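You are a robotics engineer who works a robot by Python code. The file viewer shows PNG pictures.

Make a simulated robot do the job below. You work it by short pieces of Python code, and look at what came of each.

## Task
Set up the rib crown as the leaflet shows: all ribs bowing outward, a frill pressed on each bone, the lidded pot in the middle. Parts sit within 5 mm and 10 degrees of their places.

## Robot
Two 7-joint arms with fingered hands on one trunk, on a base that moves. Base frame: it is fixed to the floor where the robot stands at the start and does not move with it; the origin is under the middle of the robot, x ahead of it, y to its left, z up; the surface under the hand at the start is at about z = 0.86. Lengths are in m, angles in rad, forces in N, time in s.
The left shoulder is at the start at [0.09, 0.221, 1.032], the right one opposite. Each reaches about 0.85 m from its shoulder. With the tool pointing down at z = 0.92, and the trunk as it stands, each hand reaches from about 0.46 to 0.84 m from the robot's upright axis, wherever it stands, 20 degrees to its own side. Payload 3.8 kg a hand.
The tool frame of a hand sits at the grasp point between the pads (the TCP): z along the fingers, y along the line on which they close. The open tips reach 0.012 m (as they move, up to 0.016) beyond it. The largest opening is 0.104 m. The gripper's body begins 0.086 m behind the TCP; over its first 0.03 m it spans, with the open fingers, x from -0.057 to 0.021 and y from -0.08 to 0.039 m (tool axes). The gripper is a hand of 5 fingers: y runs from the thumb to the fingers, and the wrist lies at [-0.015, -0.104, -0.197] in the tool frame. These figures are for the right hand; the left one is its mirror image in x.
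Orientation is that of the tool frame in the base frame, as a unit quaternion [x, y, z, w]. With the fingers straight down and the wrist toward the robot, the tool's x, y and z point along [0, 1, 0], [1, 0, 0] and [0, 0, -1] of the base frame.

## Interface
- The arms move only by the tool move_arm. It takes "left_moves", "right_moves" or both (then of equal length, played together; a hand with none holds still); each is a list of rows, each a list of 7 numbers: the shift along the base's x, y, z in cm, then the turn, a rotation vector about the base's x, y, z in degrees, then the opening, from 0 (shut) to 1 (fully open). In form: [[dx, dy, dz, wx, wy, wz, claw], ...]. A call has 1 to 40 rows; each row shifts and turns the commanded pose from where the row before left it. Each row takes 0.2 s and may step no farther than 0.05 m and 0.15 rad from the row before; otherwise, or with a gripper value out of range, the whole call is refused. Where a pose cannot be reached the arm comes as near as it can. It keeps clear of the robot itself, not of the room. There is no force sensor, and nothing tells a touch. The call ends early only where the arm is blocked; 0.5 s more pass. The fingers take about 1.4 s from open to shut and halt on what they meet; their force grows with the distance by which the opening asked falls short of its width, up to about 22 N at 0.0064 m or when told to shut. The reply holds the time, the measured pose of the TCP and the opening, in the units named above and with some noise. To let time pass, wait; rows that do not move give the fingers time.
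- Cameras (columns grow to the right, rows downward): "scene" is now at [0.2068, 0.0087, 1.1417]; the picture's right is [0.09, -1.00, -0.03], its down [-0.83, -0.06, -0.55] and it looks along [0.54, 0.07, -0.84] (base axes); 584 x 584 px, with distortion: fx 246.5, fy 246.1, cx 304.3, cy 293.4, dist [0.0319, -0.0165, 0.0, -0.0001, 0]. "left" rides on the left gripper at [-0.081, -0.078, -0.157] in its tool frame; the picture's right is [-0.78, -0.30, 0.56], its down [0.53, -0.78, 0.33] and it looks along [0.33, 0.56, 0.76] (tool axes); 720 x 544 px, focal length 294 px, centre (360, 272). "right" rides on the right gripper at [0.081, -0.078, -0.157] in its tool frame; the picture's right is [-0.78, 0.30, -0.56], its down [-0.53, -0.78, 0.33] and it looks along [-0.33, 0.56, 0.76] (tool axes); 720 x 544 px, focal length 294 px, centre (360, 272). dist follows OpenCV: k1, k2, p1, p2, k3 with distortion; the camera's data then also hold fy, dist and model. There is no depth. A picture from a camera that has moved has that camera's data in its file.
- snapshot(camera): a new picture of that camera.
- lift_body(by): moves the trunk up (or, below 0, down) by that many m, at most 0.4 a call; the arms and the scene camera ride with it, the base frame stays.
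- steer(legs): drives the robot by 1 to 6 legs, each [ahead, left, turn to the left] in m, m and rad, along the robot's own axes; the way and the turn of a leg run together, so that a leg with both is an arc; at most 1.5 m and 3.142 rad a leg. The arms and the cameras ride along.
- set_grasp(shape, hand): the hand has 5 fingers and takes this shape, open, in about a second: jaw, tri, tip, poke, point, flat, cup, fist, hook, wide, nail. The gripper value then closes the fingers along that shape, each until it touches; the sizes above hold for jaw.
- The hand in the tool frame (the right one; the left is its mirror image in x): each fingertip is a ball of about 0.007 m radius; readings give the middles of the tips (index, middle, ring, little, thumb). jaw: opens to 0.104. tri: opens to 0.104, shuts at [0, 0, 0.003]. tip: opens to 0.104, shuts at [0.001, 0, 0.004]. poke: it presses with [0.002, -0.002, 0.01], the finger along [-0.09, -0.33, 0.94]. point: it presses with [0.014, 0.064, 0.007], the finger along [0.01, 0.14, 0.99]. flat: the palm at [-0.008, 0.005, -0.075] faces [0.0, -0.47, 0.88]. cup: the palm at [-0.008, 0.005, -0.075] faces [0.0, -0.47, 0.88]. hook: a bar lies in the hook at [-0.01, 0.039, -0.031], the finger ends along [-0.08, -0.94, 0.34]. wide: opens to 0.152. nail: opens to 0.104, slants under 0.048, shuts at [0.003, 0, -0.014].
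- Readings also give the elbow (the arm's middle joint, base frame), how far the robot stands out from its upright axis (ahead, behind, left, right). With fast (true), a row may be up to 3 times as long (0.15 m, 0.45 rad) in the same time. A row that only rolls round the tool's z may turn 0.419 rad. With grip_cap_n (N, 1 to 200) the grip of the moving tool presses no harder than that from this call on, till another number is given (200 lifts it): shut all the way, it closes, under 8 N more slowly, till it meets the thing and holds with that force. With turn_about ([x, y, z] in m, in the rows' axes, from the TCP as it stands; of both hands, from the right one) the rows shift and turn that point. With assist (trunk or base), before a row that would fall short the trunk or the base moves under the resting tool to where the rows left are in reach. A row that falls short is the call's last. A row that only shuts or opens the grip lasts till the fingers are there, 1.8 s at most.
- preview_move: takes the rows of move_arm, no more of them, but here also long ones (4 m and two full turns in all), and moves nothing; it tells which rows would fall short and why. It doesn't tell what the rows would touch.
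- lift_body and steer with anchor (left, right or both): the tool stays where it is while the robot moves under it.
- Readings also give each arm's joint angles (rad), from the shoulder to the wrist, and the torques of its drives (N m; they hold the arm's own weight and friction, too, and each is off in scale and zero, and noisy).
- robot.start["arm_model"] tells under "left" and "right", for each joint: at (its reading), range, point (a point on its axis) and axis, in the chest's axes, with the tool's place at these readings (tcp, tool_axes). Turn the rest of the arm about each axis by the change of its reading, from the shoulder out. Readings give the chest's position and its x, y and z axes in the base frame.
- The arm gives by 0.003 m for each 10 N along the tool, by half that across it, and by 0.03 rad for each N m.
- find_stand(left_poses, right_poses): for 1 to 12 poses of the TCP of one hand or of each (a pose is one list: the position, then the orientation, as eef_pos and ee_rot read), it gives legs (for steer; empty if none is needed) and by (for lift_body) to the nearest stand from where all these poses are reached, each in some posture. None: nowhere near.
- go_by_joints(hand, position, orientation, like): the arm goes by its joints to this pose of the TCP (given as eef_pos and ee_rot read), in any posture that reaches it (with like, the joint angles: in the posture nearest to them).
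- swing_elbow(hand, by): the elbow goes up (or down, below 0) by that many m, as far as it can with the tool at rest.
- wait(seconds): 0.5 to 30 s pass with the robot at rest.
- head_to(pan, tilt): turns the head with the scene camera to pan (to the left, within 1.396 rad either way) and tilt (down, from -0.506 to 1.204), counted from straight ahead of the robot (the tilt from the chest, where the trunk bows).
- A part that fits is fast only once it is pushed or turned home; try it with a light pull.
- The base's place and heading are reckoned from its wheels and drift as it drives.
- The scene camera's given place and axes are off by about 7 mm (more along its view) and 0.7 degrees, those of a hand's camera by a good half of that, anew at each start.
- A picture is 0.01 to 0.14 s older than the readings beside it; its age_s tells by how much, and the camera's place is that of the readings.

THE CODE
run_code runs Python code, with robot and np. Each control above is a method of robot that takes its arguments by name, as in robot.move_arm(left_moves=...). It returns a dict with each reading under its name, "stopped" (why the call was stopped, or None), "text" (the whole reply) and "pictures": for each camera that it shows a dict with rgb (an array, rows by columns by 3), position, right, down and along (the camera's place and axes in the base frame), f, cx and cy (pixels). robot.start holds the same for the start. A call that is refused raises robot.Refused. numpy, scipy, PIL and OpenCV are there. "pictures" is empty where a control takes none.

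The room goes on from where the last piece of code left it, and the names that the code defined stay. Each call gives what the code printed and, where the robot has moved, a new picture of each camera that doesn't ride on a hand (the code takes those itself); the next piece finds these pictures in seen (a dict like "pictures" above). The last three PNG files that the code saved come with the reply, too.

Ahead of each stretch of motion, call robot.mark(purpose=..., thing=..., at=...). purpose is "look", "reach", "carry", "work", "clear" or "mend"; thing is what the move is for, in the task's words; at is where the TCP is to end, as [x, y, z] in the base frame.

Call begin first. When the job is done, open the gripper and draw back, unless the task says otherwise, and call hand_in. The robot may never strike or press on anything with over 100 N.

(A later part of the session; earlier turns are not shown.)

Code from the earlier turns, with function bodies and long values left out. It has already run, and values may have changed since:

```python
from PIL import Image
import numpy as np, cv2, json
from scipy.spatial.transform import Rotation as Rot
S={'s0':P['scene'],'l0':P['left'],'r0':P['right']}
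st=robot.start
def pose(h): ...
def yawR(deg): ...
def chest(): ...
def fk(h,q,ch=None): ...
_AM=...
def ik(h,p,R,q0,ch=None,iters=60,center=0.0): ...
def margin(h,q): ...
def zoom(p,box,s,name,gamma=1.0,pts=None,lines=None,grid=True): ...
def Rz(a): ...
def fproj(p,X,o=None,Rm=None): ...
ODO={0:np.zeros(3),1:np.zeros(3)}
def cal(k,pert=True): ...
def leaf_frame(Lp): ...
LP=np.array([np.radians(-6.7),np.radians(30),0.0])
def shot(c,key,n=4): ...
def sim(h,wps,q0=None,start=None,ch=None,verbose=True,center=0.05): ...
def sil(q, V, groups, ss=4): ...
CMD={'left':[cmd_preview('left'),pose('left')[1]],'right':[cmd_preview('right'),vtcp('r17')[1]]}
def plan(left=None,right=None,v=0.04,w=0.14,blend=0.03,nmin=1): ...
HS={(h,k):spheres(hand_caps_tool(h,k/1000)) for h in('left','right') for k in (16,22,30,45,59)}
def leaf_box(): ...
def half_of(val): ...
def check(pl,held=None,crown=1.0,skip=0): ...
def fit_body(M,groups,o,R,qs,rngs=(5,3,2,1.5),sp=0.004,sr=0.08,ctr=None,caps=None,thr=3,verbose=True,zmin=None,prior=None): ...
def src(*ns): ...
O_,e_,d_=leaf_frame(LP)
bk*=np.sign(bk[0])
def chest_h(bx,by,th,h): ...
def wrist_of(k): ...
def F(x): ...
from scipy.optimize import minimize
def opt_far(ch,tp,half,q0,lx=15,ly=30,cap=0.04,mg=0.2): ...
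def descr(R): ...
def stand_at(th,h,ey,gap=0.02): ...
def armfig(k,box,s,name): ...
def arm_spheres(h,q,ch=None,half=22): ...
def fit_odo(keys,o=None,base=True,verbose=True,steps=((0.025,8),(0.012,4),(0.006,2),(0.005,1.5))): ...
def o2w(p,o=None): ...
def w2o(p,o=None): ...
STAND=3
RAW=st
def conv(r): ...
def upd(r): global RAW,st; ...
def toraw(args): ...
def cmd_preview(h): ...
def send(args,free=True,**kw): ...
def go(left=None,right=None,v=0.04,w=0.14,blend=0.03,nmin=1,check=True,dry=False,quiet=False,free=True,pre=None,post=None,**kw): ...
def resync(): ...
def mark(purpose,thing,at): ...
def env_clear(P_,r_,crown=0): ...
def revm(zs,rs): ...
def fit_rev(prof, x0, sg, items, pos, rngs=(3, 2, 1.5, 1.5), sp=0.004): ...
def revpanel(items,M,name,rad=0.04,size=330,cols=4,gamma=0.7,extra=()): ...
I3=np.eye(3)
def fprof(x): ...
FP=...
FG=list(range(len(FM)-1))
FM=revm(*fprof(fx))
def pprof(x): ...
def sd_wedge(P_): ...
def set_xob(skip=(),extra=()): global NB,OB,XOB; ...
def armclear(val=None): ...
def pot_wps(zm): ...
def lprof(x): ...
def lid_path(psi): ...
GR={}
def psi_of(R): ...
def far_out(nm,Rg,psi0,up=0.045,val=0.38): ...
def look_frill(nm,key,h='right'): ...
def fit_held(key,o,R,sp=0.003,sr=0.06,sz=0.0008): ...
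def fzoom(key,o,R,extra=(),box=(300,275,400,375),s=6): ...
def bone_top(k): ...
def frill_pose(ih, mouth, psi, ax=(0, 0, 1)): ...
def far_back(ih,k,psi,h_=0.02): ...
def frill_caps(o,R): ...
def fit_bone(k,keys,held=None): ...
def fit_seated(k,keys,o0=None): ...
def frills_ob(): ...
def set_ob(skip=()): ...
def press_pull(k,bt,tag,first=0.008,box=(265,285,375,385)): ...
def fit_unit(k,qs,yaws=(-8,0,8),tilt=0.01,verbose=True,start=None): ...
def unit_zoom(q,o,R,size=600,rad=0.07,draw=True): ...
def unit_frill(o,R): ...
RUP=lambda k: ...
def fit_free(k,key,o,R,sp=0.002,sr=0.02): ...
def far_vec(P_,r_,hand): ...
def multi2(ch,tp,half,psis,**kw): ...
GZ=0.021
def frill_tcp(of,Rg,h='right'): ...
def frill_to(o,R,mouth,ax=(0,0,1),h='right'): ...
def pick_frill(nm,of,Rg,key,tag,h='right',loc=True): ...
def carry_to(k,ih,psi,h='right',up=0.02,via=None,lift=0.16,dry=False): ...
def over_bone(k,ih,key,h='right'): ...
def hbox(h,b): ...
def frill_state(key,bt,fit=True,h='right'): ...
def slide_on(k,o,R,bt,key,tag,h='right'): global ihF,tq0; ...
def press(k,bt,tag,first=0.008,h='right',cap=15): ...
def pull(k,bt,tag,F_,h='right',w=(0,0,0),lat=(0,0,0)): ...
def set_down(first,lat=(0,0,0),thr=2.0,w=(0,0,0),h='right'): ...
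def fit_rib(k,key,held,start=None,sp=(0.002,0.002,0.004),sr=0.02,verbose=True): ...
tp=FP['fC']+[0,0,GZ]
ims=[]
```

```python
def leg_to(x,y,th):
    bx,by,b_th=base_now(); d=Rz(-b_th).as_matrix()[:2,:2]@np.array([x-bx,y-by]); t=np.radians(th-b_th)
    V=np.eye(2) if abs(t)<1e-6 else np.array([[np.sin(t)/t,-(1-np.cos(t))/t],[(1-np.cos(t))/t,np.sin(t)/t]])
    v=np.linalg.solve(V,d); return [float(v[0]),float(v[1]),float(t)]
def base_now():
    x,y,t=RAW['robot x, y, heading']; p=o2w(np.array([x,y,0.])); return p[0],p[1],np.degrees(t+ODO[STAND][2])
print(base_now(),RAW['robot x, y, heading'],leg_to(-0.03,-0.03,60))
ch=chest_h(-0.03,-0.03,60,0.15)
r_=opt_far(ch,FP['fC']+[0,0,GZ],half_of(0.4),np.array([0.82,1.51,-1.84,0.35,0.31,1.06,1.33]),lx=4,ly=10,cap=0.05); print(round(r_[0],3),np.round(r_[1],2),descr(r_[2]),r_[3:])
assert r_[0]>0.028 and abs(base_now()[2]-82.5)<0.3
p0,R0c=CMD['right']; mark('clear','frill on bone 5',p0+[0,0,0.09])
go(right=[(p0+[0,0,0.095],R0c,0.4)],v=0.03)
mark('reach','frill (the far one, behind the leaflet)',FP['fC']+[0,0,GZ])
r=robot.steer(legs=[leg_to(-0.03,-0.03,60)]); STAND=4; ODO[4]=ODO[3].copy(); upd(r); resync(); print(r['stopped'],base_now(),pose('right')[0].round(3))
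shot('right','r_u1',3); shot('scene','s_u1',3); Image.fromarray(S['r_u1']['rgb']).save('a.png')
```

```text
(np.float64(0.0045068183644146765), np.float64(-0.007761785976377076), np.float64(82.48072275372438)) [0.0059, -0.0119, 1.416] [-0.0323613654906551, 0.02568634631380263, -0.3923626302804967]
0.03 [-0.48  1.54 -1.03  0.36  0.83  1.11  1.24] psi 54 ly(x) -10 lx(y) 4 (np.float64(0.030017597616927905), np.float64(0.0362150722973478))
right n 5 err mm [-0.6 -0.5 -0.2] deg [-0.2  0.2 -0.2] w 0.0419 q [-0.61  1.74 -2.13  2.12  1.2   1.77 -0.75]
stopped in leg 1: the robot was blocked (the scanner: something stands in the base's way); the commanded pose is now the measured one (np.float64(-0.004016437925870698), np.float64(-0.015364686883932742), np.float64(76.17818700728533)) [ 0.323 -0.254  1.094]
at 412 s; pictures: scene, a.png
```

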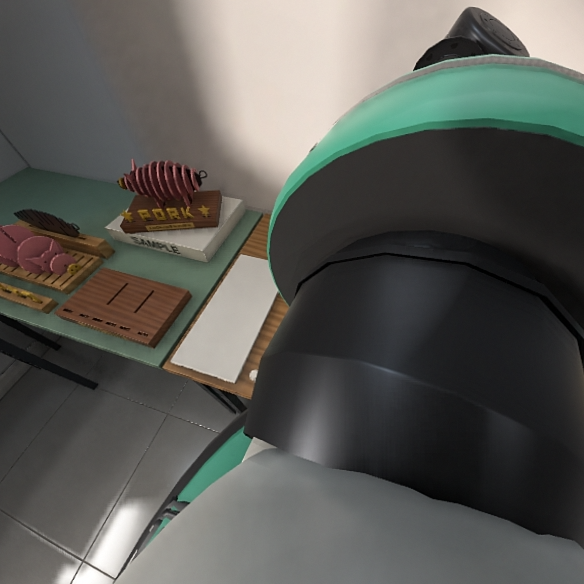

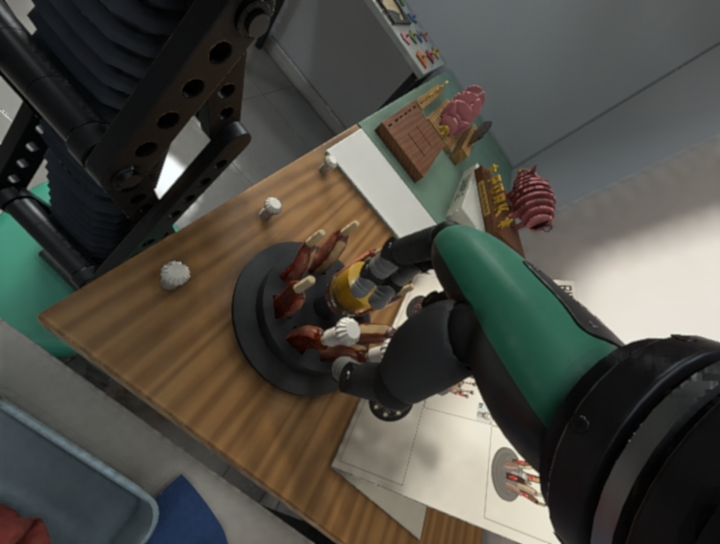

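```python
fit_odo(['r_u1']); resync(); B4=base_now(); print(np.round(B4,4))
tp=FP['fC']+[0,0,GZ]
for h_ in (0.22,0.18,0.15,0.12,0.09):
    ch=chest_h(*B4,h_)
    for ly,lx in ((10,4),(15,6)):
        out=[opt_far(ch,tp,half_of(0.4),np.array(q0),lx=lx,ly=ly,cap=0.05) for q0 in ([-0.48,1.54,-1.03,0.36,0.83,1.11,1.24],[2.11,1.96,-2.23,0.4,-0.65,1.13,1.43],[1.79,2.37,-2.37,0.48,-0.23,0.81,2.02],[-0.95,0.67,1.78,0.51,-1.64,1.02,2.32])]
        out.sort(key=lambda r:-r[0]); GR['fC4',h_,ly]=out
        for best in out[:2]: print(h_,ly,round(best[0],3),np.round(best[1],2),descr(best[2]),round(best[3],3),round(best[4],3))
```

```text
odo [-3.1 -0.4 31.4] sd [1.4 1.5 3.1] leaf 0 base 50 med 0.23 pert [-0.  -0.  -0.3  0.2 -2.2  0.1]
[-0.0053 -0.0197 76.6264]
0.22 10 0.021 [-0.95  0.81  1.34  0.48 -1.31  0.91  2.  ] psi 24 ly(x) 0 lx(y) 4 0.021 0.024
0.22 10 0.021 [ 1.98  2.26 -2.24  0.49 -0.66  0.8   1.9 ] psi 25 ly(x) 0 lx(y) 3 0.021 0.024
0.22 15 0.021 [ 1.97  2.26 -2.25  0.49 -0.64  0.79  1.9 ] psi 25 ly(x) 0 lx(y) 3 0.021 0.024
0.22 15 0.021 [-0.95  0.82  1.32  0.45 -1.26  0.92  1.97] psi 24 ly(x) 1 lx(y) 4 0.021 0.024
0.18 10 0.022 [-0.95  0.8   1.54  0.53 -1.45  1.04  2.05] psi 25 ly(x) 1 lx(y) 4 0.022 0.024
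0.18 10 0.022 [ 1.92  2.28 -2.09  0.51 -0.71  0.9   1.92] psi 26 ly(x) 0 lx(y) 3 0.022 0.024
0.18 15 0.022 [ 1.92  2.28 -2.09  0.51 -0.71  0.9   1.92] psi 26 ly(x) 0 lx(y) 3 0.022 0.024
0.18 15 0.022 [ 1.92  2.28 -2.09  0.51 -0.71  0.9   1.92] psi 26 ly(x) 0 lx(y) 3 0.022 0.024
0.15 10 0.022 [ 1.87  2.29 -2.02  0.52 -0.69  0.96  1.94] psi 27 ly(x) 1 lx(y) 3 0.022 0.024
0.15 10 0.019 [ 1.91  2.23 -2.06  0.4  -0.61  1.09  1.46] psi 49 ly(x) -9 lx(y) 3 0.019 0.037
0.15 15 0.028 [ 1.91  2.27 -2.07  0.43 -0.54  1.1   1.29] psi 55 ly(x) -15 lx(y) 5 0.028 0.045
0.15 15 0.022 [ 1.87  2.29 -2.02  0.52 -0.7   0.96  1.94] psi 27 ly(x) 1 lx(y) 3 0.022 0.024
0.12 10 0.022 [ 1.81  2.33 -1.95  0.58 -0.69  0.97  1.99] psi 26 ly(x) 1 lx(y) 3 0.022 0.024
0.12 10 0.019 [ 1.83  2.26 -2.    0.45 -0.57  1.12  1.5 ] psi 48 ly(x) -10 lx(y) 3 0.019 0.037
0.12 15 0.027 [ 1.79  2.28 -2.09  0.48 -0.37  1.11  1.29] psi 55 ly(x) -15 lx(y) 5 0.027 0.045
0.12 15 0.021 [ 1.81  2.31 -1.98  0.55 -0.62  0.99  1.96] psi 26 ly(x) 2 lx(y) 4 0.021 0.024
0.09 10 0.022 [ 1.69  2.37 -1.94  0.67 -0.57  0.94  2.04] psi 23 ly(x) 0 lx(y) 3 0.022 0.023
0.09 10 0.017 [ 1.7   2.27 -2.06  0.5  -0.35  1.11  1.5 ] psi 47 ly(x) -9 lx(y) 3 0.017 0.037
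0.09 15 0.024 [ 1.65  2.28 -2.17  0.53 -0.13  1.1   1.29] psi 54 ly(x) -15 lx(y) 5 0.024 0.045
0.09 15 0.021 [ 1.67  2.34 -2.03  0.61 -0.4   0.96  1.97] psi 24 ly(x) 2 lx(y) 5 0.021 0.023
at 412 s; pictures: scene
```

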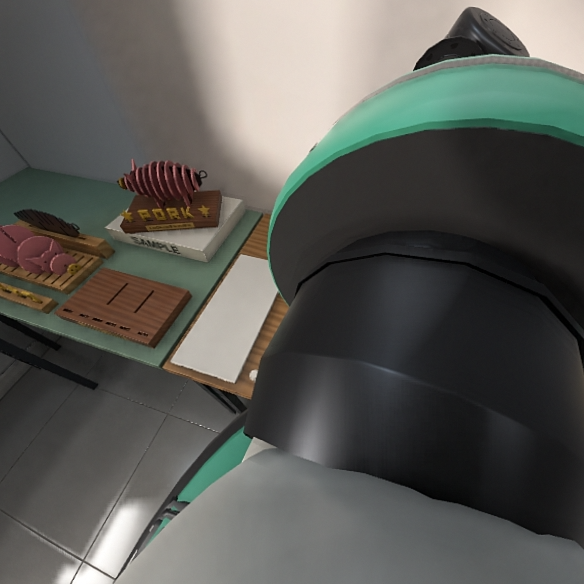

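```python
def manifold(ch,tp,Rg,half,N=150,seed=0):
    rg=_AM['right'][3]; rs=np.random.RandomState(seed); out=[]
    for i in range(N):
        q0=rs.uniform(rg[:,0],rg[:,1]); q0[3]=0.6
        q,e=ik('right',tp,Rg,q0,ch,iters=50)
        if e<0.001 and margin('right',q)>0.05:
            p,R,pts,axs=fk('right',q,ch); u=pts[5]-pts[1]; u/=np.linalg.norm(u); v=pts[3]-pts[1]; v-=u*(v@u); upv=np.array([0,0,1.])-u*u[2]; upv/=np.linalg.norm(upv); rt=np.cross(u,upv)
            a,b=far_vec(*arm_spheres('right',q,ch,half),None); out.append((np.degrees(np.arctan2(v@rt,v@upv)),q,a.min(),b.min(),pts[3]))
    return sorted(out,key=lambda r:r[0])
ch=chest_h(*B4,0.20); Rg=Rot.from_matrix(GR['fC4',0.22,10][1][2]); MF=manifold(ch,tp,Rg,half_of(0.4),N=200)
last=-999
for sw,q,a,b,el in MF:
    if q[5]>0 and abs(sw-last)>7: print(round(sw),q.round(2),round(a,3),round(b,3),el.round(2)); last=sw
print(np.round(st['right_joint angles'],2))
```

```text
-93 [2.88 1.89 0.35 0.56 2.44 1.22 1.55] -0.006 0.024 [ 0.47 -0.17  1.17]
-79 [-0.38  1.32 -2.45  0.57  2.23  1.17  1.5 ] -0.005 0.024 [ 0.47 -0.17  1.18]
-71 [-0.52  1.35 -2.18  0.57  2.1   1.14  1.48] -0.003 0.024 [ 0.47 -0.18  1.19]
-58 [2.35 1.77 1.44 0.57 1.9  1.09 1.45] -0.001 0.024 [ 0.47 -0.18  1.2 ]
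-49 [2.1  1.78 1.84 0.56 1.74 1.05 1.44] 0.002 0.024 [ 0.47 -0.19  1.2 ]
-33 [1.79 1.82 2.41 0.57 1.48 0.97 1.44] 0.006 0.024 [ 0.46 -0.2   1.21]
50 [ 1.77  2.21 -2.46  0.57 -0.16  0.76  1.8 ] 0.021 0.024 [ 0.42 -0.26  1.2 ]
57 [ 1.81  2.24 -2.37  0.57 -0.33  0.77  1.85] 0.021 0.024 [ 0.41 -0.26  1.2 ]
75 [ 1.92  2.3  -2.16  0.57 -0.69  0.8   1.94] 0.021 0.024 [ 0.4  -0.27  1.18]
86 [ 1.99  2.32 -2.03  0.57 -0.9   0.84  1.99] 0.021 0.024 [ 0.4  -0.27  1.17]
93 [ 2.04  2.34 -1.94  0.57 -1.04  0.87  2.02] 0.021 0.024 [ 0.4  -0.26  1.16]
101 [-1.05  0.79  1.29  0.56 -1.19  0.9   2.04] 0.021 0.024 [ 0.4  -0.26  1.16]
114 [ 2.19  2.37 -1.7   0.57 -1.42  0.96  2.06] 0.021 0.024 [ 0.4  -0.26  1.15]
145 [-0.73  0.78  1.8   0.57 -1.93  1.1   2.04] 0.018 0.024 [ 0.4  -0.24  1.12]
[-0.61  1.74 -2.13  2.12  1.2   1.77 -0.75]
at 412 s; pictures: none, as the robot has not moved
```

```python
qc=np.array(st['right_joint angles']); ch0=chest()
def jpath(q0,q1,ch,half,n=24,verbose=False):
    P0=fk('right',q0,ch)[0]; P1=fk('right',q1,ch)[0]; u=(P1-P0)/np.linalg.norm(P1-P0); dev=0; cl=9; wl=9; zmin=9; tl=0
    for t in np.linspace(0,1,n):
        q=q0+(q1-q0)*t; p,R,pts,axs=fk('right',q,ch); d=p-P0; dev=max(dev,np.linalg.norm(d-u*np.clip(d@u,0,np.linalg.norm(P1-P0)))); zmin=min(zmin,p[2])
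        a,b=far_vec(*arm_spheres('right',q,ch,half),None); cl=min(cl,a.min()); wl=min(wl,b.min()); tl=max(tl,np.degrees(np.arccos(-R[2,2])))
        if verbose: print(round(t,2),p.round(3),R[:,2].round(2),pts[3].round(2),round(a.min(),3),round(b.min(),3))
    return dev,cl,wl,zmin,tl
res=[]
for P_ in ([0.62,-0.42,1.2],[0.7,-0.40,1.2],[0.74,-0.36,1.18],[0.76,-0.345,1.16],[0.55,-0.45,1.15],[0.65,-0.48,1.12]):
    for q0 in ([1.77,2.21,-2.4,0.8,-0.16,1.2,1.8],[1.95,2.3,-2.1,0.8,-0.7,1.2,1.9],[-1.0,0.8,1.3,0.8,-1.19,1.2,2.04],[-0.95,1.0,0.8,0.8,-0.6,1.2,2.04]):
        q,e=ik('right',np.array(P_),Rg,np.array(q0),ch0,center=0.05)
        if e<0.001:
            r_=jpath(qc,q,ch0,half_of(0.4)); print(P_,q.round(2),'m',round(margin('right',q),2),np.round(r_,3)); res.append((P_,q))
```

```text
[0.62, -0.42, 1.2] [ 0.63  2.53 -2.49  1.34  0.88  1.01  1.25] m 0.04 [0.081 0.029 0.174 1.083 7.524]
[0.62, -0.42, 1.2] [ 0.62  2.52 -2.49  1.34  0.89  1.01  1.25] m 0.04 [0.081 0.029 0.174 1.083 7.524]
[0.62, -0.42, 1.2] [-1.04  0.3   2.12  1.34 -1.76  1.57  2.34] m 0.11 [ 0.345 -0.052  0.156  1.047 91.444]
[0.62, -0.42, 1.2] [-1.04  0.3   2.12  1.34 -1.76  1.57  2.34] m 0.11 [ 0.345 -0.052  0.156  1.047 91.452]
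[0.7, -0.4, 1.2] [ 0.9   2.53 -2.21  1.1   0.33  0.87  1.67] m 0.03 [ 0.11  -0.003  0.097  1.068 13.115]
[0.7, -0.4, 1.2] [ 0.91  2.54 -2.19  1.1   0.29  0.86  1.68] m 0.02 [ 0.112 -0.003  0.097  1.068 13.571]
[0.7, -0.4, 1.2] [-1.03  0.55  2.11  1.1  -1.89  1.51  2.33] m 0.12 [ 0.371 -0.052  0.089  1.019 81.943]
[0.7, -0.4, 1.2] [-1.03  0.55  2.11  1.1  -1.89  1.51  2.33] m 0.12 [ 0.371 -0.052  0.089  1.019 81.948]
[0.74, -0.36, 1.18] [ 1.07  2.51 -2.02  1.09 -0.08  0.76  1.93] m 0.06 [ 0.12  -0.01   0.063  1.057 19.989]
[0.74, -0.36, 1.18] [ 1.16  2.54 -1.95  1.09 -0.29  0.78  2.03] m 0.02 [ 0.128 -0.006  0.063  1.06  22.88 ]
[0.74, -0.36, 1.18] [-0.98  0.62  2.01  1.09 -1.92  1.43  2.39] m 0.17 [ 0.377 -0.052  0.063  1.005 79.558]
[0.74, -0.36, 1.18] [-0.98  0.62  2.01  1.09 -1.92  1.43  2.39] m 0.17 [ 0.377 -0.052  0.063  1.005 79.547]
[0.76, -0.345, 1.16] [ 1.12  2.44 -2.03  1.04 -0.12  0.74  1.96] m 0.13 [ 0.118 -0.012  0.046  1.047 20.91 ]
[0.76, -0.345, 1.16] [ 1.38  2.52 -1.83  1.04 -0.68  0.81  2.22] m 0.05 [ 0.14  -0.012  0.046  1.058 28.694]
[0.76, -0.345, 1.16] [-0.96  0.66  1.94  1.04 -1.91  1.36  2.39] m 0.19 [ 0.379 -0.052  0.046  0.991 76.924]
[0.76, -0.345, 1.16] [-0.97  0.66  1.93  1.04 -1.91  1.35  2.39] m 0.18 [ 0.378 -0.052  0.046  0.991 76.878]
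[0.55, -0.45, 1.15] [-1.02  0.08  2.06  1.4  -1.65  1.51  2.2 ] m 0.13 [ 0.35  -0.052  0.206  1.04  94.518]
[0.55, -0.45, 1.15] [-1.02  0.08  2.06  1.4  -1.65  1.51  2.2 ] m 0.13 [ 0.35  -0.052  0.206  1.04  94.531]
[0.65, -0.48, 1.12] [ 1.31  2.57 -2.35  0.8   0.1   0.99  1.58] m 0.0 [ 0.151 -0.004  0.13   1.069 14.263]
[0.65, -0.48, 1.12] [ 1.31  2.57 -2.35  0.8   0.1   0.99  1.58] m 0.0 [ 0.151 -0.004  0.13   1.069 14.263]
[0.65, -0.48, 1.12] [-1.09  0.48  2.06  0.8  -1.74  1.41  2.  ] m 0.06 [ 0.369 -0.052  0.104  0.977 74.437]
[0.65, -0.48, 1.12] [-1.09  0.48  2.06  0.8  -1.73  1.41  2.  ] m 0.06 [ 0.369 -0.052  0.104  0.977 74.408]
at 412 s; pictures: none, as the robot has not moved
```

```python
ch22=chest_h(*B4,0.22); print(ch0[0].round(4),chest_h(*B4,0.33)[0].round(4))
Rg=Rot.from_matrix(GR['fC4',0.22,10][1][2]); print(descr(Rg.as_matrix()))
def swivel(q,ch):
    p,R,pts,axs=fk('right',q,ch); u=pts[5]-pts[1]; u/=np.linalg.norm(u); v=pts[3]-pts[1]; v-=u*(v@u); upv=np.array([0,0,1.])-u*u[2]; upv/=np.linalg.norm(upv); rt=np.cross(u,upv); return np.degrees(np.arctan2(v@rt,v@upv))
def descent(q,P1,Rg,verbose=True,center=0.05):
    out=[]
    for t in np.linspace(0,1,4):
        ch=chest_h(*B4,0.33-0.11*t); a,b=far_vec(*arm_spheres('right',q,ch,half_of(0.4)),None); out.append((P1[2]-0.11*t,a.min(),b.min(),swivel(q,ch),q.copy()))
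    P2=P1-[0,0,0.11]
    for t in np.linspace(0,1,11)[1:]:
        p=P2+(tp-P2)*t; q,e=ik('right',p,Rg,q,ch22,center=center,iters=24); a,b=far_vec(*arm_spheres('right',q,ch22,half_of(0.4)),None); out.append((p[2],a.min(),b.min(),swivel(q,ch22),q.copy()))
    if verbose:
        for z,a,b,s_,q_ in out[::2]+out[-1:]: print('  ',round(z,3),round(a,3),round(b,3),round(s_),q_.round(2))
    return out
P1=np.r_[tp[:2],1.19]-bk*0.012
for q0 in ([1.12,2.44,-2.03,1.04,-0.12,0.74,1.96],[1.6,2.53,-1.7,1.04,-0.9,0.9,2.3]):
    q,e=ik('right',P1,Rg,np.array(q0),ch0); print(q.round(2),e); descent(q,P1,Rg)
```

```text
[-0.0114 -0.0472  1.3839] [-0.0123 -0.0489  1.384 ]
psi 25 ly(x) 0 lx(y) 3
[ 1.05  2.42 -1.98  1.01 -0.11  0.78  2.01] 6.38621365039001e-06
   1.19 0.11 0.036 42 [ 1.05  2.42 -1.98  1.01 -0.11  0.78  2.01]
   1.117 0.085 0.036 42 [ 1.05  2.42 -1.98  1.01 -0.11  0.78  2.01]
   1.06 0.078 0.035 42 [ 1.09  2.4  -2.02  1.   -0.1   0.75  1.98]
   1.02 0.04 0.032 42 [ 1.19  2.35 -2.1   0.96 -0.1   0.71  1.94]
   0.98 0.001 0.03 45 [ 1.33  2.31 -2.19  0.89 -0.13  0.69  1.9 ]
   0.941 -0.012 0.027 50 [ 1.52  2.28 -2.27  0.78 -0.21  0.7   1.89]
   0.901 0.01 0.025 60 [ 1.78  2.26 -2.32  0.62 -0.39  0.74  1.88]
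   0.881 0.021 0.024 68 [ 1.94  2.24 -2.32  0.49 -0.52  0.78  1.87]
[ 1.47  2.51 -1.66  1.01 -0.93  0.93  2.35] 2.7334421875424775e-05
   1.19 0.11 0.036 80 [ 1.47  2.51 -1.66  1.01 -0.93  0.93  2.35]
   1.117 0.085 0.036 80 [ 1.47  2.51 -1.66  1.01 -0.93  0.93  2.35]
   1.06 0.078 0.035 79 [ 1.49  2.49 -1.71  1.   -0.92  0.89  2.33]
   1.02 0.04 0.032 77 [ 1.55  2.46 -1.81  0.96 -0.88  0.84  2.26]
   0.98 0.001 0.03 76 [ 1.64  2.43 -1.91  0.89 -0.85  0.8   2.19]
   0.941 -0.012 0.027 78 [ 1.76  2.39 -1.99  0.78 -0.84  0.79  2.11]
   0.901 0.01 0.025 83 [ 1.94  2.34 -2.05  0.62 -0.88  0.81  2.02]
   0.881 0.021 0.024 88 [ 2.06  2.3  -2.07  0.49 -0.92  0.84  1.95]
at 412 s; pictures: none, as the robot has not moved
```

```python
qf=np.array([2.0,2.27,-2.2,0.49,-0.7,0.8,1.9]); q=qf.copy()
print(e_)
for dz in (0,0.015,0.03,0.045,0.06,0.08,0.10,0.12,0.15,0.18):
    row=[]
    for a_ in (0,0.015,0.03,0.045,0.06,0.075):
        best=(-1,)
        for b_ in (0,-0.004,-0.008,-0.012):
            p=tp+[0,0,dz]+e_*a_+bk*b_; qq,e=ik('right',p,Rg,q,ch22,iters=20)
            if e>0.001: continue
            a,b=far_vec(*arm_spheres('right',qq,ch22,half_of(0.4)),None)
            if min(a.min(),b.min())>best[0]: best=(min(a.min(),b.min()),b_,qq[3])
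        row.append('%3d(%3d,%.2f)'%(best[0]*1000,best[1]*1000,best[2]) if best[0]>-1 else '   --        ')
    print(dz,' '.join(row))
```

```text
[-0.13693419 -0.99058015  0.        ]
0  21(  0,0.49)  21(  0,0.25)  16( -8,0.17)    --            --            --        
0.015  13(  0,0.58)  13(  0,0.44)  12( -4,0.31)  16(-12,0.23)    --            --        
0.03   6(  0,0.65)   6(  0,0.54)   9(  0,0.36)  13( -8,0.32)    --            --        
0.045  -1(  0,0.70)  -1(  0,0.61)   2(  0,0.48)  11( -4,0.35)  22(-12,0.28)    --        
0.06  -8(  0,0.75)  -8(  0,0.66)  -3(  0,0.55)   9(  0,0.36)  22( -8,0.30)    --        
0.08 -12(  0,0.80) -12(  0,0.72)  -5(  0,0.62)   8(  0,0.48)  22( -4,0.35)  35(-12,0.26)
0.1   4(  0,0.84)   4(  0,0.76)   7(  0,0.67)  17(  0,0.56)  27( -4,0.46)  35(-12,0.42)
0.12  22(  0,0.87)  22(  0,0.80)  23(  0,0.71)  29( -8,0.70)  35(-12,0.64)  35(-12,0.49)
0.15  35(-12,1.00)  35(-12,0.93)  35(-12,0.86)  35(-12,0.78)  35(-12,0.68)  35(-12,0.55)
0.18  35(-12,1.01)  35(-12,0.95)  35(-12,0.88)  35(-12,0.80)  35(-12,0.71)  35(-12,0.59)
at 412 s; pictures: none, as the robot has not moved
```

```python
def prof_desc(ch,Rg,q,offs=lambda dz:np.zeros(3),dzs=(0,0.02,0.04,0.06,0.08,0.1,0.12,0.15,0.18,0.22),tp=tp):
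    out=[]
    for dz in dzs:
        q,e=ik('right',tp+[0,0,dz]+offs(dz),Rg,q,ch,iters=24); A=arm_spheres('right',q,ch,half_of(0.4)); a,b=far_vec(*A,None); i=a.argmin()
        out.append((dz,round(a.min(),3),round(b.min(),3),int(i),round(swivel(q,ch)),q.round(2),round(e,4)))
    return out
print(len(HS[('right',half_of(0.4))][1]))
for h_ in (0.18,0.15,0.12):
  for ly,lx in ((12,5),(15,6)):
    ch=chest_h(*B4,h_); r_=opt_far(ch,tp,half_of(0.4),np.array([1.91,2.27,-2.07,0.43,-0.54,1.1,1.29]),lx=lx,ly=ly,cap=0.05); GR['fC5',h_,ly]=r_
    print(h_,round(r_[0],3),r_[1].round(2),descr(r_[2])); o_=prof_desc(ch,Rot.from_matrix(r_[2]),r_[1]); print('   ',[(x[0],x[1],x[3]) for x in o_]); print('   ',o_[-1])
P_,r_=HS[('right',half_of(0.4))]; print(P_[-8:].round(3),r_[-8:])
```

```text
92
0.18 0.021 [ 1.99  2.22 -2.16  0.35 -0.57  1.06  1.35] psi 51 ly(x) -11 lx(y) 4
    [(0, np.float64(0.021), 84), (0.02, np.float64(0.014), 84), (0.04, np.float64(0.008), 84), (0.06, np.float64(0.005), 84), (0.08, np.float64(0.005), 84), (0.1, np.float64(0.006), 84), (0.12, np.float64(0.012), 84), (0.15, np.float64(0.034), 84), (0.18, np.float64(0.062), 84), (0.22, np.float64(0.098), 9)]
    (0.22, np.float64(0.098), np.float64(0.04), 9, 66, array([ 1.29,  2.39, -1.7 ,  0.72, -0.46,  1.15,  1.66]), np.float64(0.0))
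0.18 0.027 [ 2.    2.24 -2.14  0.36 -0.56  1.07  1.25] psi 55 ly(x) -15 lx(y) 5
    [(0, np.float64(0.027), 84), (0.02, np.float64(0.02), 84), (0.04, np.float64(0.016), 84), (0.06, np.float64(0.014), 84), (0.08, np.float64(0.014), 84), (0.1, np.float64(0.015), 84), (0.12, np.float64(0.019), 84), (0.15, np.float64(0.034), 84), (0.18, np.float64(0.058), 84), (0.22, np.float64(0.095), 84)]
    (0.22, np.float64(0.095), np.float64(0.045), 84, 68, array([ 1.32,  2.41, -1.69,  0.74, -0.45,  1.15,  1.57]), np.float64(0.0))
0.15 0.023 [ 1.91  2.24 -2.09  0.4  -0.55  1.1   1.38] psi 52 ly(x) -12 lx(y) 4
    [(0, np.float64(0.023), 84), (0.02, np.float64(0.016), 84), (0.04, np.float64(0.01), 84), (0.06, np.float64(0.007), 84), (0.08, np.float64(0.007), 84), (0.1, np.float64(0.008), 84), (0.12, np.float64(0.014), 84), (0.15, np.float64(0.035), 84), (0.18, np.float64(0.062), 84), (0.22, np.float64(0.099), 9)]
    (0.22, np.float64(0.099), np.float64(0.04), 9, 66, array([ 1.28,  2.34, -1.66,  0.58, -0.43,  1.27,  1.64]), np.float64(0.0001))
0.15 0.028 [ 1.91  2.27 -2.07  0.43 -0.54  1.1   1.29] psi 55 ly(x) -15 lx(y) 6
    [(0, np.float64(0.028), 84), (0.02, np.float64(0.022), 84), (0.04, np.float64(0.018), 84), (0.06, np.float64(0.016), 84), (0.08, np.float64(0.015), 84), (0.1, np.float64(0.016), 84), (0.12, np.float64(0.02), 84), (0.15, np.float64(0.035), 84), (0.18, np.float64(0.059), 84), (0.22, np.float64(0.095), 84)]
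    (0.22, np.float64(0.095), np.float64(0.045), 84, 67, array([ 1.3 ,  2.37, -1.65,  0.61, -0.43,  1.26,  1.56]), np.float64(0.0))
0.12 0.022 [ 1.82  2.26 -2.04  0.45 -0.48  1.12  1.41] psi 51 ly(x) -12 lx(y) 4
    [(0, np.float64(0.022), 84), (0.02, np.float64(0.015), 84), (0.04, np.float64(0.01), 84), (0.06, np.float64(0.007), 84), (0.08, np.float64(0.006), 84), (0.1, np.float64(0.008), 84), (0.12, np.float64(0.013), 84), (0.15, np.float64(0.035), 84), (0.18, np.float64(0.062), 84), (0.22, np.float64(0.092), 93)]
    (0.22, np.float64(0.092), np.float64(0.04), 93, 63, array([ 1.26,  2.25, -1.65,  0.33, -0.37,  1.42,  1.61]), np.float64(0.0))
0.12 0.027 [ 1.79  2.28 -2.09  0.48 -0.37  1.11  1.29] psi 55 ly(x) -14 lx(y) 5
    [(0, np.float64(0.027), 84), (0.02, np.float64(0.021), 84), (0.04, np.float64(0.017), 84), (0.06, np.float64(0.015), 84), (0.08, np.float64(0.015), 84), (0.1, np.float64(0.016), 84), (0.12, np.float64(0.019), 84), (0.15, np.float64(0.035), 84), (0.18, np.float64(0.059), 84), (0.22, np.float64(0.094), 93)]
    (0.22, np.float64(0.094), np.float64(0.045), 93, 59, array([ 1.24,  2.3 , -1.71,  0.43, -0.26,  1.38,  1.52]), np.float64(0.0002))
[[ 0.086 -0.087 -0.169]
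 [ 0.086 -0.087 -0.169]
 [ 0.075 -0.085 -0.168]
 [ 0.064 -0.083 -0.166]
 [ 0.053 -0.081 -0.165]
 [ 0.042 -0.079 -0.163]
 [ 0.031 -0.077 -0.162]
 [ 0.02  -0.075 -0.16 ]] [0.022 0.012 0.012 0.012 0.012 0.012 0.012 0.012]
at 412 s; pictures: none, as the robot has not moved
```

```python
for h_,ly in ((0.18,12),(0.18,15),(0.15,12),(0.15,15),(0.12,12)):
    ch=chest_h(*B4,h_); r_=GR['fC5',h_,ly]; Rg_=Rot.from_matrix(r_[2]); best=None
    for A_ in (0.01,0.018,0.026):
        for B_ in (0.006,0,-0.006,-0.012):
            o_=prof_desc(ch,Rg_,r_[1],offs=lambda dz:(e_*A_+bk*B_)*min(1,dz/0.05),dzs=(0,0.017,0.034,0.05,0.08,0.11,0.15,0.2))
            c_=min(min(x[1],x[2]) for x in o_[1:]); el=min(x[5][3] for x in o_)
            if el>0.28 and (best is None or c_>best[0]): best=(c_,A_,B_,el,[float(x[1]) for x in o_],max(x[5][1] for x in o_))
    print(h_,ly,best)
```

```text
0.18 12 (np.float64(0.021), 0.026, -0.006, np.float64(0.35), [0.021, 0.021, 0.024, 0.031, 0.031, 0.034, 0.052, 0.091], np.float64(2.37))
0.18 15 (np.float64(0.03), 0.026, 0.006, np.float64(0.29), [0.027, 0.03, 0.033, 0.037, 0.04, 0.04, 0.052, 0.088], np.float64(2.27))
0.15 12 (np.float64(0.023), 0.026, -0.006, np.float64(0.4), [0.023, 0.023, 0.027, 0.033, 0.033, 0.036, 0.053, 0.092], np.float64(2.33))
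0.15 15 (np.float64(0.03), 0.026, -0.006, np.float64(0.43), [0.028, 0.03, 0.035, 0.041, 0.042, 0.044, 0.056, 0.09], np.float64(2.35))
0.12 12 (np.float64(0.022), 0.026, -0.006, np.float64(0.35), [0.022, 0.022, 0.026, 0.033, 0.033, 0.035, 0.053, 0.09], np.float64(2.34))
at 412 s; pictures: none, as the robot has not moved
```

```python
ch15=chest_h(*B4,0.15); r_=GR['fC5',0.15,12]; Rg=Rot.from_matrix(r_[2])
MF=manifold(ch15,tp,Rg,half_of(0.55),N=260); last=-999
for sw,q,a,b,el in MF:
    if q[5]>0 and abs(sw-last)>9:
        o_=prof_desc(ch15,Rg,q,offs=lambda dz:(e_*0.026-bk*0.006)*min(1,dz/0.05),dzs=(0,0.025,0.05,0.08,0.11,0.15,0.2))
        print(round(sw),q.round(2),round(a,3),round(b,3),[int(x[1]*1000) for x in o_]); last=sw
```

```text
-115 [2.56 1.96 0.33 0.4  2.8  1.44 1.21] 0.002 0.04 [2, 17, 33, 33, 36, 53, 92]
-101 [2.49 1.91 0.63 0.4  2.56 1.42 1.17] 0.002 0.04 [2, 16, 33, 33, 36, 53, 92]
-91 [2.42 1.88 0.87 0.4  2.4  1.4  1.14] 0.002 0.04 [2, 17, 33, 33, 36, 53, 92]
-81 [2.31 1.86 1.14 0.4  2.23 1.37 1.12] 0.003 0.04 [3, 17, 33, 33, 36, 53, 92]
-68 [2.15 1.85 1.52 0.4  2.01 1.34 1.1 ] 0.004 0.04 [4, 19, 33, 33, 36, 53, 92]
-52 [1.95 1.86 1.98 0.4  1.75 1.29 1.08] 0.007 0.04 [7, 21, 33, 33, 36, 53, 92]
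-33 [1.76 1.91 2.49 0.4  1.41 1.22 1.08] 0.011 0.04 [11, 24, 33, 33, 36, 53, 92]
42 [ 1.76  2.16 -2.51  0.4   0.05  1.07  1.27] 0.023 0.04 [23, 24, 33, 33, 36, 53, 92]
53 [ 1.81  2.19 -2.36  0.4  -0.15  1.07  1.31] 0.023 0.04 [23, 24, 33, 33, 36, 53, 92]
63 [ 1.85  2.22 -2.23  0.4  -0.34  1.08  1.34] 0.023 0.04 [23, 24, 33, 33, 36, 53, 92]
77 [ 1.92  2.25 -2.04  0.4  -0.61  1.1   1.39] 0.023 0.04 [23, 24, 33, 33, 36, 53, 92]
87 [ 1.97  2.26 -1.92  0.4  -0.78  1.12  1.41] 0.023 0.04 [23, 24, 33, 33, 36, 53, 92]
99 [-1.1   0.87  1.38  0.4  -1.01  1.16  1.44] 0.023 0.04 [23, 24, 33, 33, 36, 53, 71]
122 [ 2.17  2.28 -1.47  0.4  -1.41  1.22  1.47] 0.017 0.04 [17, 24, 33, 33, 36, 53, 92]
143 [ 2.29  2.26 -1.19  0.4  -1.78  1.29  1.47] 0.008 0.04 [8, 18, 33, 33, 36, 53, 92]
164 [ 2.4   2.22 -0.92  0.4  -2.13  1.36  1.44] 0.002 0.04 [2, 12, 27, 29, 36, 53, 92]
176 [-0.69  0.95  2.38  0.4  -2.34  1.39  1.42] 0.001 0.04 [1, 10, 25, 26, 35, 53, 71]
at 412 s; pictures: none, as the robot has not moved
```

```python
OFF=e_*0.026-bk*0.006
for z1,a_ in ((1.22,0.0),(1.26,0.0),(1.26,0.04),(1.30,0.0)):
    P1=np.r_[tp[:2],z1]+OFF+e_*a_
    for q0 in ([1.0,2.3,-1.9,0.9,-0.1,1.1,1.5],[1.3,2.4,-1.6,0.9,-0.5,1.2,1.66]):
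        q,e=ik('right',P1,Rg,np.array(q0),ch0); r_=jpath(qc,q,ch0,half_of(0.4)); q1=q.copy()
        for t in np.linspace(0,1,8): q,e2=ik('right',P1-[0,0,0.18*t],Rg,q,chest_h(*B4,0.33-0.18*t),center=0.05,iters=24)
        P2=P1-[0,0,0.18]; q2=q.copy()
        for p in list(np.linspace(P2,tp+OFF+[0,0,0.05],6))+[tp+OFF/2+[0,0,0.025],tp]: q,e3=ik('right',p,Rg,q,ch15,center=0.05,iters=24)
        print(z1,a_,q1.round(2),round(swivel(q1,ch0)),np.round(r_,3),'| low',q2.round(2),'| end',round(swivel(q,ch15)),q.round(2),round(e3,4))
```

```text
1.22 0.0 [ 1.15  2.34 -1.99  0.7  -0.06  1.12  1.47] 45 [ 0.155 -0.012  0.046  1.054 19.844] | low [ 1.35  2.31 -1.96  0.52 -0.18  1.24  1.47] | end 76 [ 1.92  2.24 -2.06  0.4  -0.58  1.1   1.38] 0.0
1.22 0.0 [ 1.36  2.39 -1.72  0.7  -0.54  1.16  1.62] 71 [ 0.189 -0.008  0.046  1.058 27.418] | low [ 1.48  2.33 -1.72  0.52 -0.54  1.27  1.55] | end 86 [ 1.97  2.26 -1.93  0.4  -0.77  1.12  1.41] 0.0
1.26 0.0 [ 1.07  2.35 -1.92  0.66 -0.06  1.19  1.51] 45 [ 0.163 -0.009  0.046  1.058 20.309] | low [ 1.27  2.29 -1.91  0.45 -0.16  1.31  1.51] | end 75 [ 1.91  2.24 -2.07  0.4  -0.57  1.1   1.38] 0.0
1.26 0.0 [ 1.28  2.38 -1.65  0.66 -0.53  1.23  1.65] 71 [ 0.197 -0.006  0.046  1.061 27.897] | low [ 1.4   2.31 -1.65  0.45 -0.54  1.34  1.58] | end 86 [ 1.97  2.26 -1.92  0.4  -0.78  1.12  1.41] 0.0
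1.26 0.04 [ 1.41  2.06 -2.57  0.03  0.36  1.55  1.48] -155 [ 0.139 -0.012  0.047  1.057 17.111] | low [ 1.37  2.11 -2.57  0.03  0.51  1.53  1.44] | end -98 [ 2.11  2.08 -2.11  0.03 -0.65  1.25  1.29] 0.0011
1.26 0.04 [ 1.3   2.24 -1.77  0.3  -0.39  1.4   1.51] 65 [ 0.21  -0.009  0.046  1.056 26.008] | low [ 1.04  2.24 -2.46  0.47  0.63  1.36  1.32] | end 66 [ 1.87  2.22 -2.19  0.4  -0.4   1.09  1.35] 0.0
1.3 0.0 [ 1.01  2.34 -1.87  0.58 -0.06  1.27  1.55] 45 [ 0.173 -0.01   0.046  1.062 20.856] | low [ 1.25  2.19 -1.86  0.19 -0.18  1.48  1.53] | end 76 [ 1.92  2.24 -2.06  0.4  -0.58  1.1   1.38] 0.0
1.3 0.0 [ 1.2   2.36 -1.57  0.58 -0.52  1.31  1.67] 71 [ 0.207 -0.006  0.046  1.062 28.342] | low [ 1.31  2.19 -1.56  0.2  -0.53  1.49  1.56] | end 88 [ 1.98  2.26 -1.91  0.4  -0.8   1.13  1.42] 0.0
at 412 s; pictures: none, as the robot has not moved
```

```python
P1=np.r_[tp[:2],1.22]+OFF
qE,e=ik('right',P1,Rg,np.array([1.2,2.35,-1.92,0.7,-0.2,1.12,1.5]),ch0); print(qE.round(2),swivel(qE,ch0))
for Ps,psi in (([0.45,-0.34,1.2],80),([0.52,-0.37,1.2],70),([0.6,-0.38,1.2],60),([0.66,-0.38,1.22],55),([0.55,-0.40,1.24],65),([0.6,-0.45,1.18],60)):
    Rs_=yawR(psi); q,w_,mm,end=sim('right',[(np.array(Ps),Rs_,0.5)],verbose=False)
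    c=check(plan(right=[(np.array(Ps),Rs_,0.5)]),skip=1)
    print(Ps,psi,q.round(2),round(w_,4),round(mm,2),round(swivel(q,ch0)),np.round(jpath(q,qE,ch0,half_of(0.55)),3))
```

```text
[ 1.21  2.36 -1.92  0.7  -0.19  1.13  1.51] 52.55249957792854
  clear {} n 6
[0.45, -0.34, 1.2] 80 [-0.39  1.86 -2.57  1.72  1.29  2.01 -0.05] 0.0014 0.0 -72 [ 0.129  0.005  0.046  1.127 18.958]
  clear {} n 8
[0.52, -0.37, 1.2] 70 [-0.41  1.79 -2.57  1.53  1.55  2.01  0.31] 0.0136 0.0 -75 [ 0.141  0.008  0.046  1.133 18.212]
  clear {} n 10
[0.6, -0.38, 1.2] 60 [-0.51  1.67 -2.57  1.28  1.88  2.01  0.72] 0.0107 0.0 -84 [ 0.154  0.001  0.046  1.139 18.049]
  clear {} n 11
[0.66, -0.38, 1.22] 55 [-0.69  1.56 -2.57  1.05  2.19  2.01  1.06] 0.0104 0.0 -96 [ 0.158  0.023  0.046  1.154 16.847]
  clear {} n 9
[0.55, -0.4, 1.24] 65 [-0.51  1.79 -2.57  1.47  1.66  2.01  0.49] 0.0401 0.0 -80 [ 0.144  0.014  0.046  1.149 17.672]
  clear {} n 10
[0.6, -0.45, 1.18] 60 [-1.15  1.29 -2.16  0.84  2.27  2.01  0.91] 0.0326 0.0 -102 [ 0.217 -0.003  0.038  1.078 16.955]
at 412 s; pictures: none, as the robot has not moved
```

```python
jpath(qc,qE,ch0,half_of(0.4),n=11,verbose=True)
def jvec(q0,q1,n=14):
    P0=fk('right',q0,ch0)[0]; P1_=fk('right',q1,ch0)[0]; u=(P1_-P0)/np.linalg.norm(P1_-P0); out=[]
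    for t in np.linspace(0,1,n)[1:]:
        q=q0+(q1-q0)*t; p=fk('right',q,ch0)[0]; d=p-P0; a,b=far_vec(*arm_spheres('right',q,ch0,half_of(0.4)),None)
        out+=[a.min()-0.045,b.min()-0.04,0.17-np.linalg.norm(d-u*(d@u)),p[2]-(P0[2]-0.035)]
    return np.array(out)
rg=_AM['right'][3]
for q0 in (qE,np.array([0.63,2.4,-2.4,1.2,0.88,1.01,1.25]),np.array([1.2,2.4,-1.4,1.0,-0.5,1.3,1.6])):
    f=minimize(lambda q:np.sum((q-qE)**2*[1,1,1,1,0.5,0.5,0.5]),q0,constraints=[{'type':'ineq','fun':lambda q:10*jvec(qc,q)},{'type':'ineq','fun':lambda q:(swivel(q,ch0)-35)/50}],bounds=[(a+0.13,b-0.13) for a,b in rg],method='SLSQP',options=dict(maxiter=40))
    p,R=fk('right',f.x,ch0)[:2]; print(f.success,f.x.round(2),p.round(3),descr(R),round(swivel(f.x,ch0)),np.round(jpath(qc,f.x,ch0,half_of(0.4)),3))
```

```text
0.0 [ 0.323 -0.256  1.095] [ 0.07  0.11 -0.99] [ 0.5  -0.13  1.41] 0.047 0.325
0.1 [ 0.352 -0.226  1.075] [-0.07  0.25 -0.97] [ 0.5  -0.12  1.43] 0.022 0.327
0.2 [ 0.389 -0.203  1.061] [-0.18  0.3  -0.94] [ 0.49 -0.13  1.45] -0.002 0.33
0.3 [ 0.437 -0.186  1.055] [-0.25  0.28 -0.93] [ 0.49 -0.13  1.46] -0.005 0.279
0.4 [ 0.494 -0.174  1.057] [-0.24  0.21 -0.95] [ 0.48 -0.15  1.48] 0.014 0.222
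0.5 [ 0.558 -0.17   1.071] [-0.18  0.14 -0.97] [ 0.47 -0.17  1.49] 0.034 0.175
0.6 [ 0.624 -0.176  1.096] [-0.07  0.07 -1.  ] [ 0.45 -0.19  1.49] -0.007 0.139
0.7 [ 0.684 -0.197  1.131] [ 0.04  0.01 -1.  ] [ 0.44 -0.21  1.49] -0.003 0.115
0.8 [ 0.733 -0.236  1.169] [ 0.13 -0.04 -0.99] [ 0.42 -0.24  1.48] 0.066 0.097
0.9 [ 0.764 -0.292  1.202] [ 0.19 -0.07 -0.98] [ 0.41 -0.26  1.47] 0.123 0.063
1.0 [ 0.773 -0.364  1.22 ] [ 0.22 -0.06 -0.97] [ 0.39 -0.29  1.44] 0.15 0.046
True [ 1.03  2.44 -2.11  0.49 -1.38  1.09  1.87] [ 0.555 -0.697  1.377] psi -15 ly(x) -32 lx(y) -56 35 [ 0.17   0.045  0.123  1.092 80.851]
True [ 1.03  2.44 -2.11  0.49 -1.38  1.09  1.87] [ 0.555 -0.697  1.377] psi -15 ly(x) -32 lx(y) -56 35 [ 0.17   0.045  0.123  1.092 80.864]
True [ 1.03  2.44 -2.11  0.49 -1.38  1.09  1.87] [ 0.555 -0.697  1.377] psi -15 ly(x) -32 lx(y) -56 35 [ 0.17   0.045  0.123  1.092 80.859]
at 412 s; pictures: none, as the robot has not moved
```

```python
res=[]
Rn=CMD['right'][1]
for Ps in ([0.45,-0.33,1.22],[0.5,-0.33,1.26],[0.55,-0.35,1.28],[0.6,-0.35,1.26],[0.6,-0.42,1.26],[0.65,-0.38,1.28],[0.55,-0.40,1.22]):
    for psi in (75,55):
        for ln in (20,35):
            u=np.array([Ps[0]-0.21,Ps[1]+0.07,0]); u/=np.linalg.norm(u); Rs_=Rot.from_rotvec(np.cross([0,0,-1],u)*np.radians(ln))*yawR(psi)
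            q,w_,mm,end=sim('right',[(np.array(Ps),Rs_,0.5)],verbose=False)
            if w_<0.002:
                r_=jpath(q,qE,ch0,half_of(0.55),n=16); res.append((min(r_[1],0.07)+min(mm,0.2)*0.1,Ps,psi,ln,q.round(2),round(mm,2),np.round(r_,3)))
res.sort(key=lambda r:-r[0])
for r_ in res[:14]: print(*r_[1:])
```

```text
[0.65, -0.38, 1.28] 75 35 [-0.36  2.11 -2.49  1.53  1.69  1.65  0.16] 0.08 [ 0.116  0.061  0.046  1.194 35.001]
[0.6, -0.35, 1.26] 75 20 [-0.34  2.13 -2.48  1.57  1.48  1.74  0.25] 0.09 [ 0.101  0.051  0.046  1.189 20.001]
[0.6, -0.35, 1.26] 75 35 [-0.5   2.19 -2.36  1.81  1.66  1.64 -0.01] 0.14 [ 0.124  0.045  0.046  1.185 35.001]
[0.65, -0.38, 1.28] 55 35 [-0.43  2.11 -2.44  1.67  1.91  1.62  0.34] 0.03 [ 0.142  0.052  0.046  1.189 35.001]
[0.55, -0.35, 1.28] 75 35 [-0.53  2.23 -2.44  1.94  1.59  1.71 -0.09] 0.11 [ 0.123  0.044  0.046  1.182 35.001]
[0.55, -0.35, 1.28] 75 20 [-0.36  2.2  -2.54  1.71  1.4   1.78  0.15] 0.03 [ 0.1    0.048  0.046  1.186 20.001]
[0.6, -0.35, 1.26] 55 20 [-0.43  2.13 -2.44  1.71  1.69  1.71  0.45] 0.05 [ 0.124  0.045  0.046  1.185 20.001]
[0.5, -0.33, 1.26] 75 35 [-0.62  2.24 -2.4   2.14  1.57  1.73 -0.25] 0.13 [ 0.126  0.035  0.046  1.168 35.001]
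[0.6, -0.35, 1.26] 55 35 [-0.5   2.2  -2.34  1.93  1.86  1.64  0.17] 0.06 [ 0.147  0.04   0.046  1.182 35.001]
[0.55, -0.35, 1.28] 55 20 [-0.42  2.19 -2.53  1.84  1.6   1.77  0.36] 0.02 [ 0.122  0.044  0.046  1.182 20.001]
[0.5, -0.33, 1.26] 75 20 [-0.51  2.18 -2.48  1.93  1.4   1.82 -0.02] 0.09 [ 0.109  0.036  0.046  1.171 20.001]
[0.65, -0.38, 1.28] 55 20 [-0.51  1.89 -2.57  1.42  1.96  1.86  0.68] 0.0 [ 0.144  0.043  0.046  1.182 20.001]
[0.55, -0.35, 1.28] 55 35 [-0.53  2.23 -2.44  2.05  1.79  1.72  0.1 ] 0.02 [ 0.145  0.04   0.046  1.178 35.001]
[0.5, -0.33, 1.26] 55 20 [-0.53  2.17 -2.48  2.04  1.59  1.82  0.19] 0.03 [ 0.128  0.033  0.046  1.167 20.001]
at 412 s; pictures: none, as the robot has not moved
```

```python
Ps=np.array([0.62,-0.35,1.27]); u=np.array([Ps[0]-0.21,Ps[1]+0.07,0]); u/=np.linalg.norm(u); Rs_=Rot.from_rotvec(np.cross([0,0,-1],u)*np.radians(25))*yawR(75)
wps=[(Ps,Rs_,0.55)]; check(plan(right=wps),skip=1); sim('right',wps)
mark('reach','frill (the far one, behind the leaflet)',tp)
go(right=wps)
ch0=chest(); qc=np.array(st['right_joint angles']); qE,e=ik('right',P1,Rg,qE,ch0); r_=jpath(qc,qE,ch0,half_of(0.55),verbose=False); print(qE.round(2),np.round(r_,3))
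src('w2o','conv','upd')
```

```text
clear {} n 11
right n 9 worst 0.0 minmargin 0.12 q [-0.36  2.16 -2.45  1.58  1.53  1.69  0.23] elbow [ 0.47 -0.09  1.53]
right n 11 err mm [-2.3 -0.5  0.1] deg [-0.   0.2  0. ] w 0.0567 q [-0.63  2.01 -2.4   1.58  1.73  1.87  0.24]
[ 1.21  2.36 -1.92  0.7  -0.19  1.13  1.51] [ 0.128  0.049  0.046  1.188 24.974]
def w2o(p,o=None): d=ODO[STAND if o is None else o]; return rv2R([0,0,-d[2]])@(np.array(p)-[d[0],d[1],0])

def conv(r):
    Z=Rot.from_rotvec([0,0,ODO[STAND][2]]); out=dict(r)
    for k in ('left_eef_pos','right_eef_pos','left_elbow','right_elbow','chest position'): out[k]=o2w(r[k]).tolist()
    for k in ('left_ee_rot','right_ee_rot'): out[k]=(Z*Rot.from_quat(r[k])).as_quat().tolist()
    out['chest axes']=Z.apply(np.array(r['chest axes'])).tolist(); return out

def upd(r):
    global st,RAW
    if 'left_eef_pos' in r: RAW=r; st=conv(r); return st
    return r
at 415 s; pictures: scene
```

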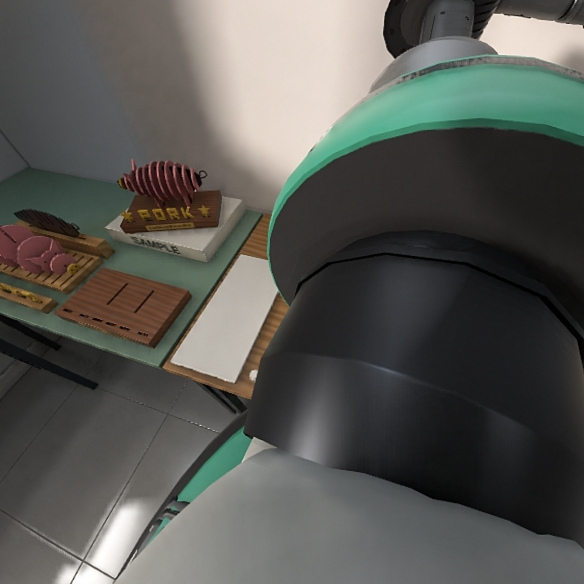

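```python
def by_joints(h,p,R,like):
    Z=Rot.from_rotvec([0,0,-ODO[STAND][2]])
    r=robot.go_by_joints(hand=h,position=[float(v) for v in w2o(p)],orientation=[float(v) for v in (Z*R).as_quat()],like=[float(v) for v in like]); upd(r); resync()
    print(r['stopped'],pose(h)[0].round(4),np.round(st[h+'_joint angles'],2),r['text'][:200]); return r
r=by_joints('right',P1,Rg,qE); q_=np.array(st['right_joint angles']); print(swivel(q_,chest()))
shot('right','r_u2',3); Image.fromarray(S['r_u2']['rgb']).save('a.png')
```

```text
None [ 0.773  -0.364   1.2202] [ 1.2   2.36 -1.92  0.7  -0.2   1.13  1.51] t: 418.8
left_eef_pos: [0.0126, 0.5279, 1.2145]
left_ee_rot: [0.183, 0.769, -0.099, 0.605]
left_grip_width: 0.047
left_shape: tri
left_fingertips: [[-0.0084, 0.03, 0.0041], [0.0087, 0.0302, 0.004], [0
52.57835146339165
at 419 s; pictures: scene, a.png
```

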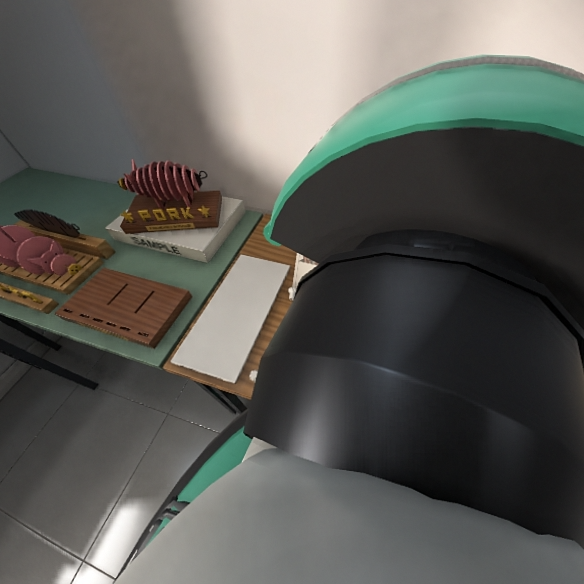

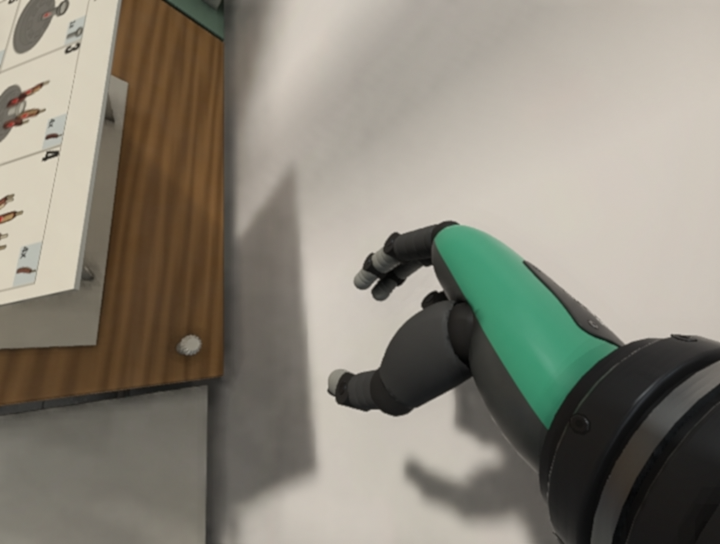

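```python
def overl(key,box=(0,150,330,480),s=3):
    q=cal(key); O,e2,d2=leaf_frame(LP); c,Rb,hs=leaf_box()
    cor=np.array([c+Rb@(hs*[a,b,-0.75]-[a*0.002,b*0.002,0]) for a,b in ((-1,-1),(1,-1),(1,1),(-1,1),(-1,-1))])
    L_=[(fproj(q,np.linspace(cor[i],cor[i+1],20)),(0,255,255)) for i in range(4)]
    L_.append((fproj(q,np.linspace(bk*0.876+e_*-0.2+[0,0,0.86],bk*0.876+e_*0.3+[0,0,0.86],10)),(255,0,0)))
    L_+=sil(q,FM+FP['fC'],FG)[3]
    return zoom(q,box,s,None,0.6,grid=False,lines=L_)
Image.fromarray(overl('r_u2')).save('a.png')
o_,_=fit_body(FM,FG,FP['fC'],I3,[cal('r_u2')],sp=np.array([0.006,0.006,0.0003]),sr=0.001,rngs=(5,3,2,1.5)); print(o_.round(4))
```

```text
shift mm [-0.4  3.1 -0. ] rot deg [-0. -0.  0.] [(36, 0.2)]
[ 0.7824 -0.336   0.8599]
at 419 s; pictures: a.png
```

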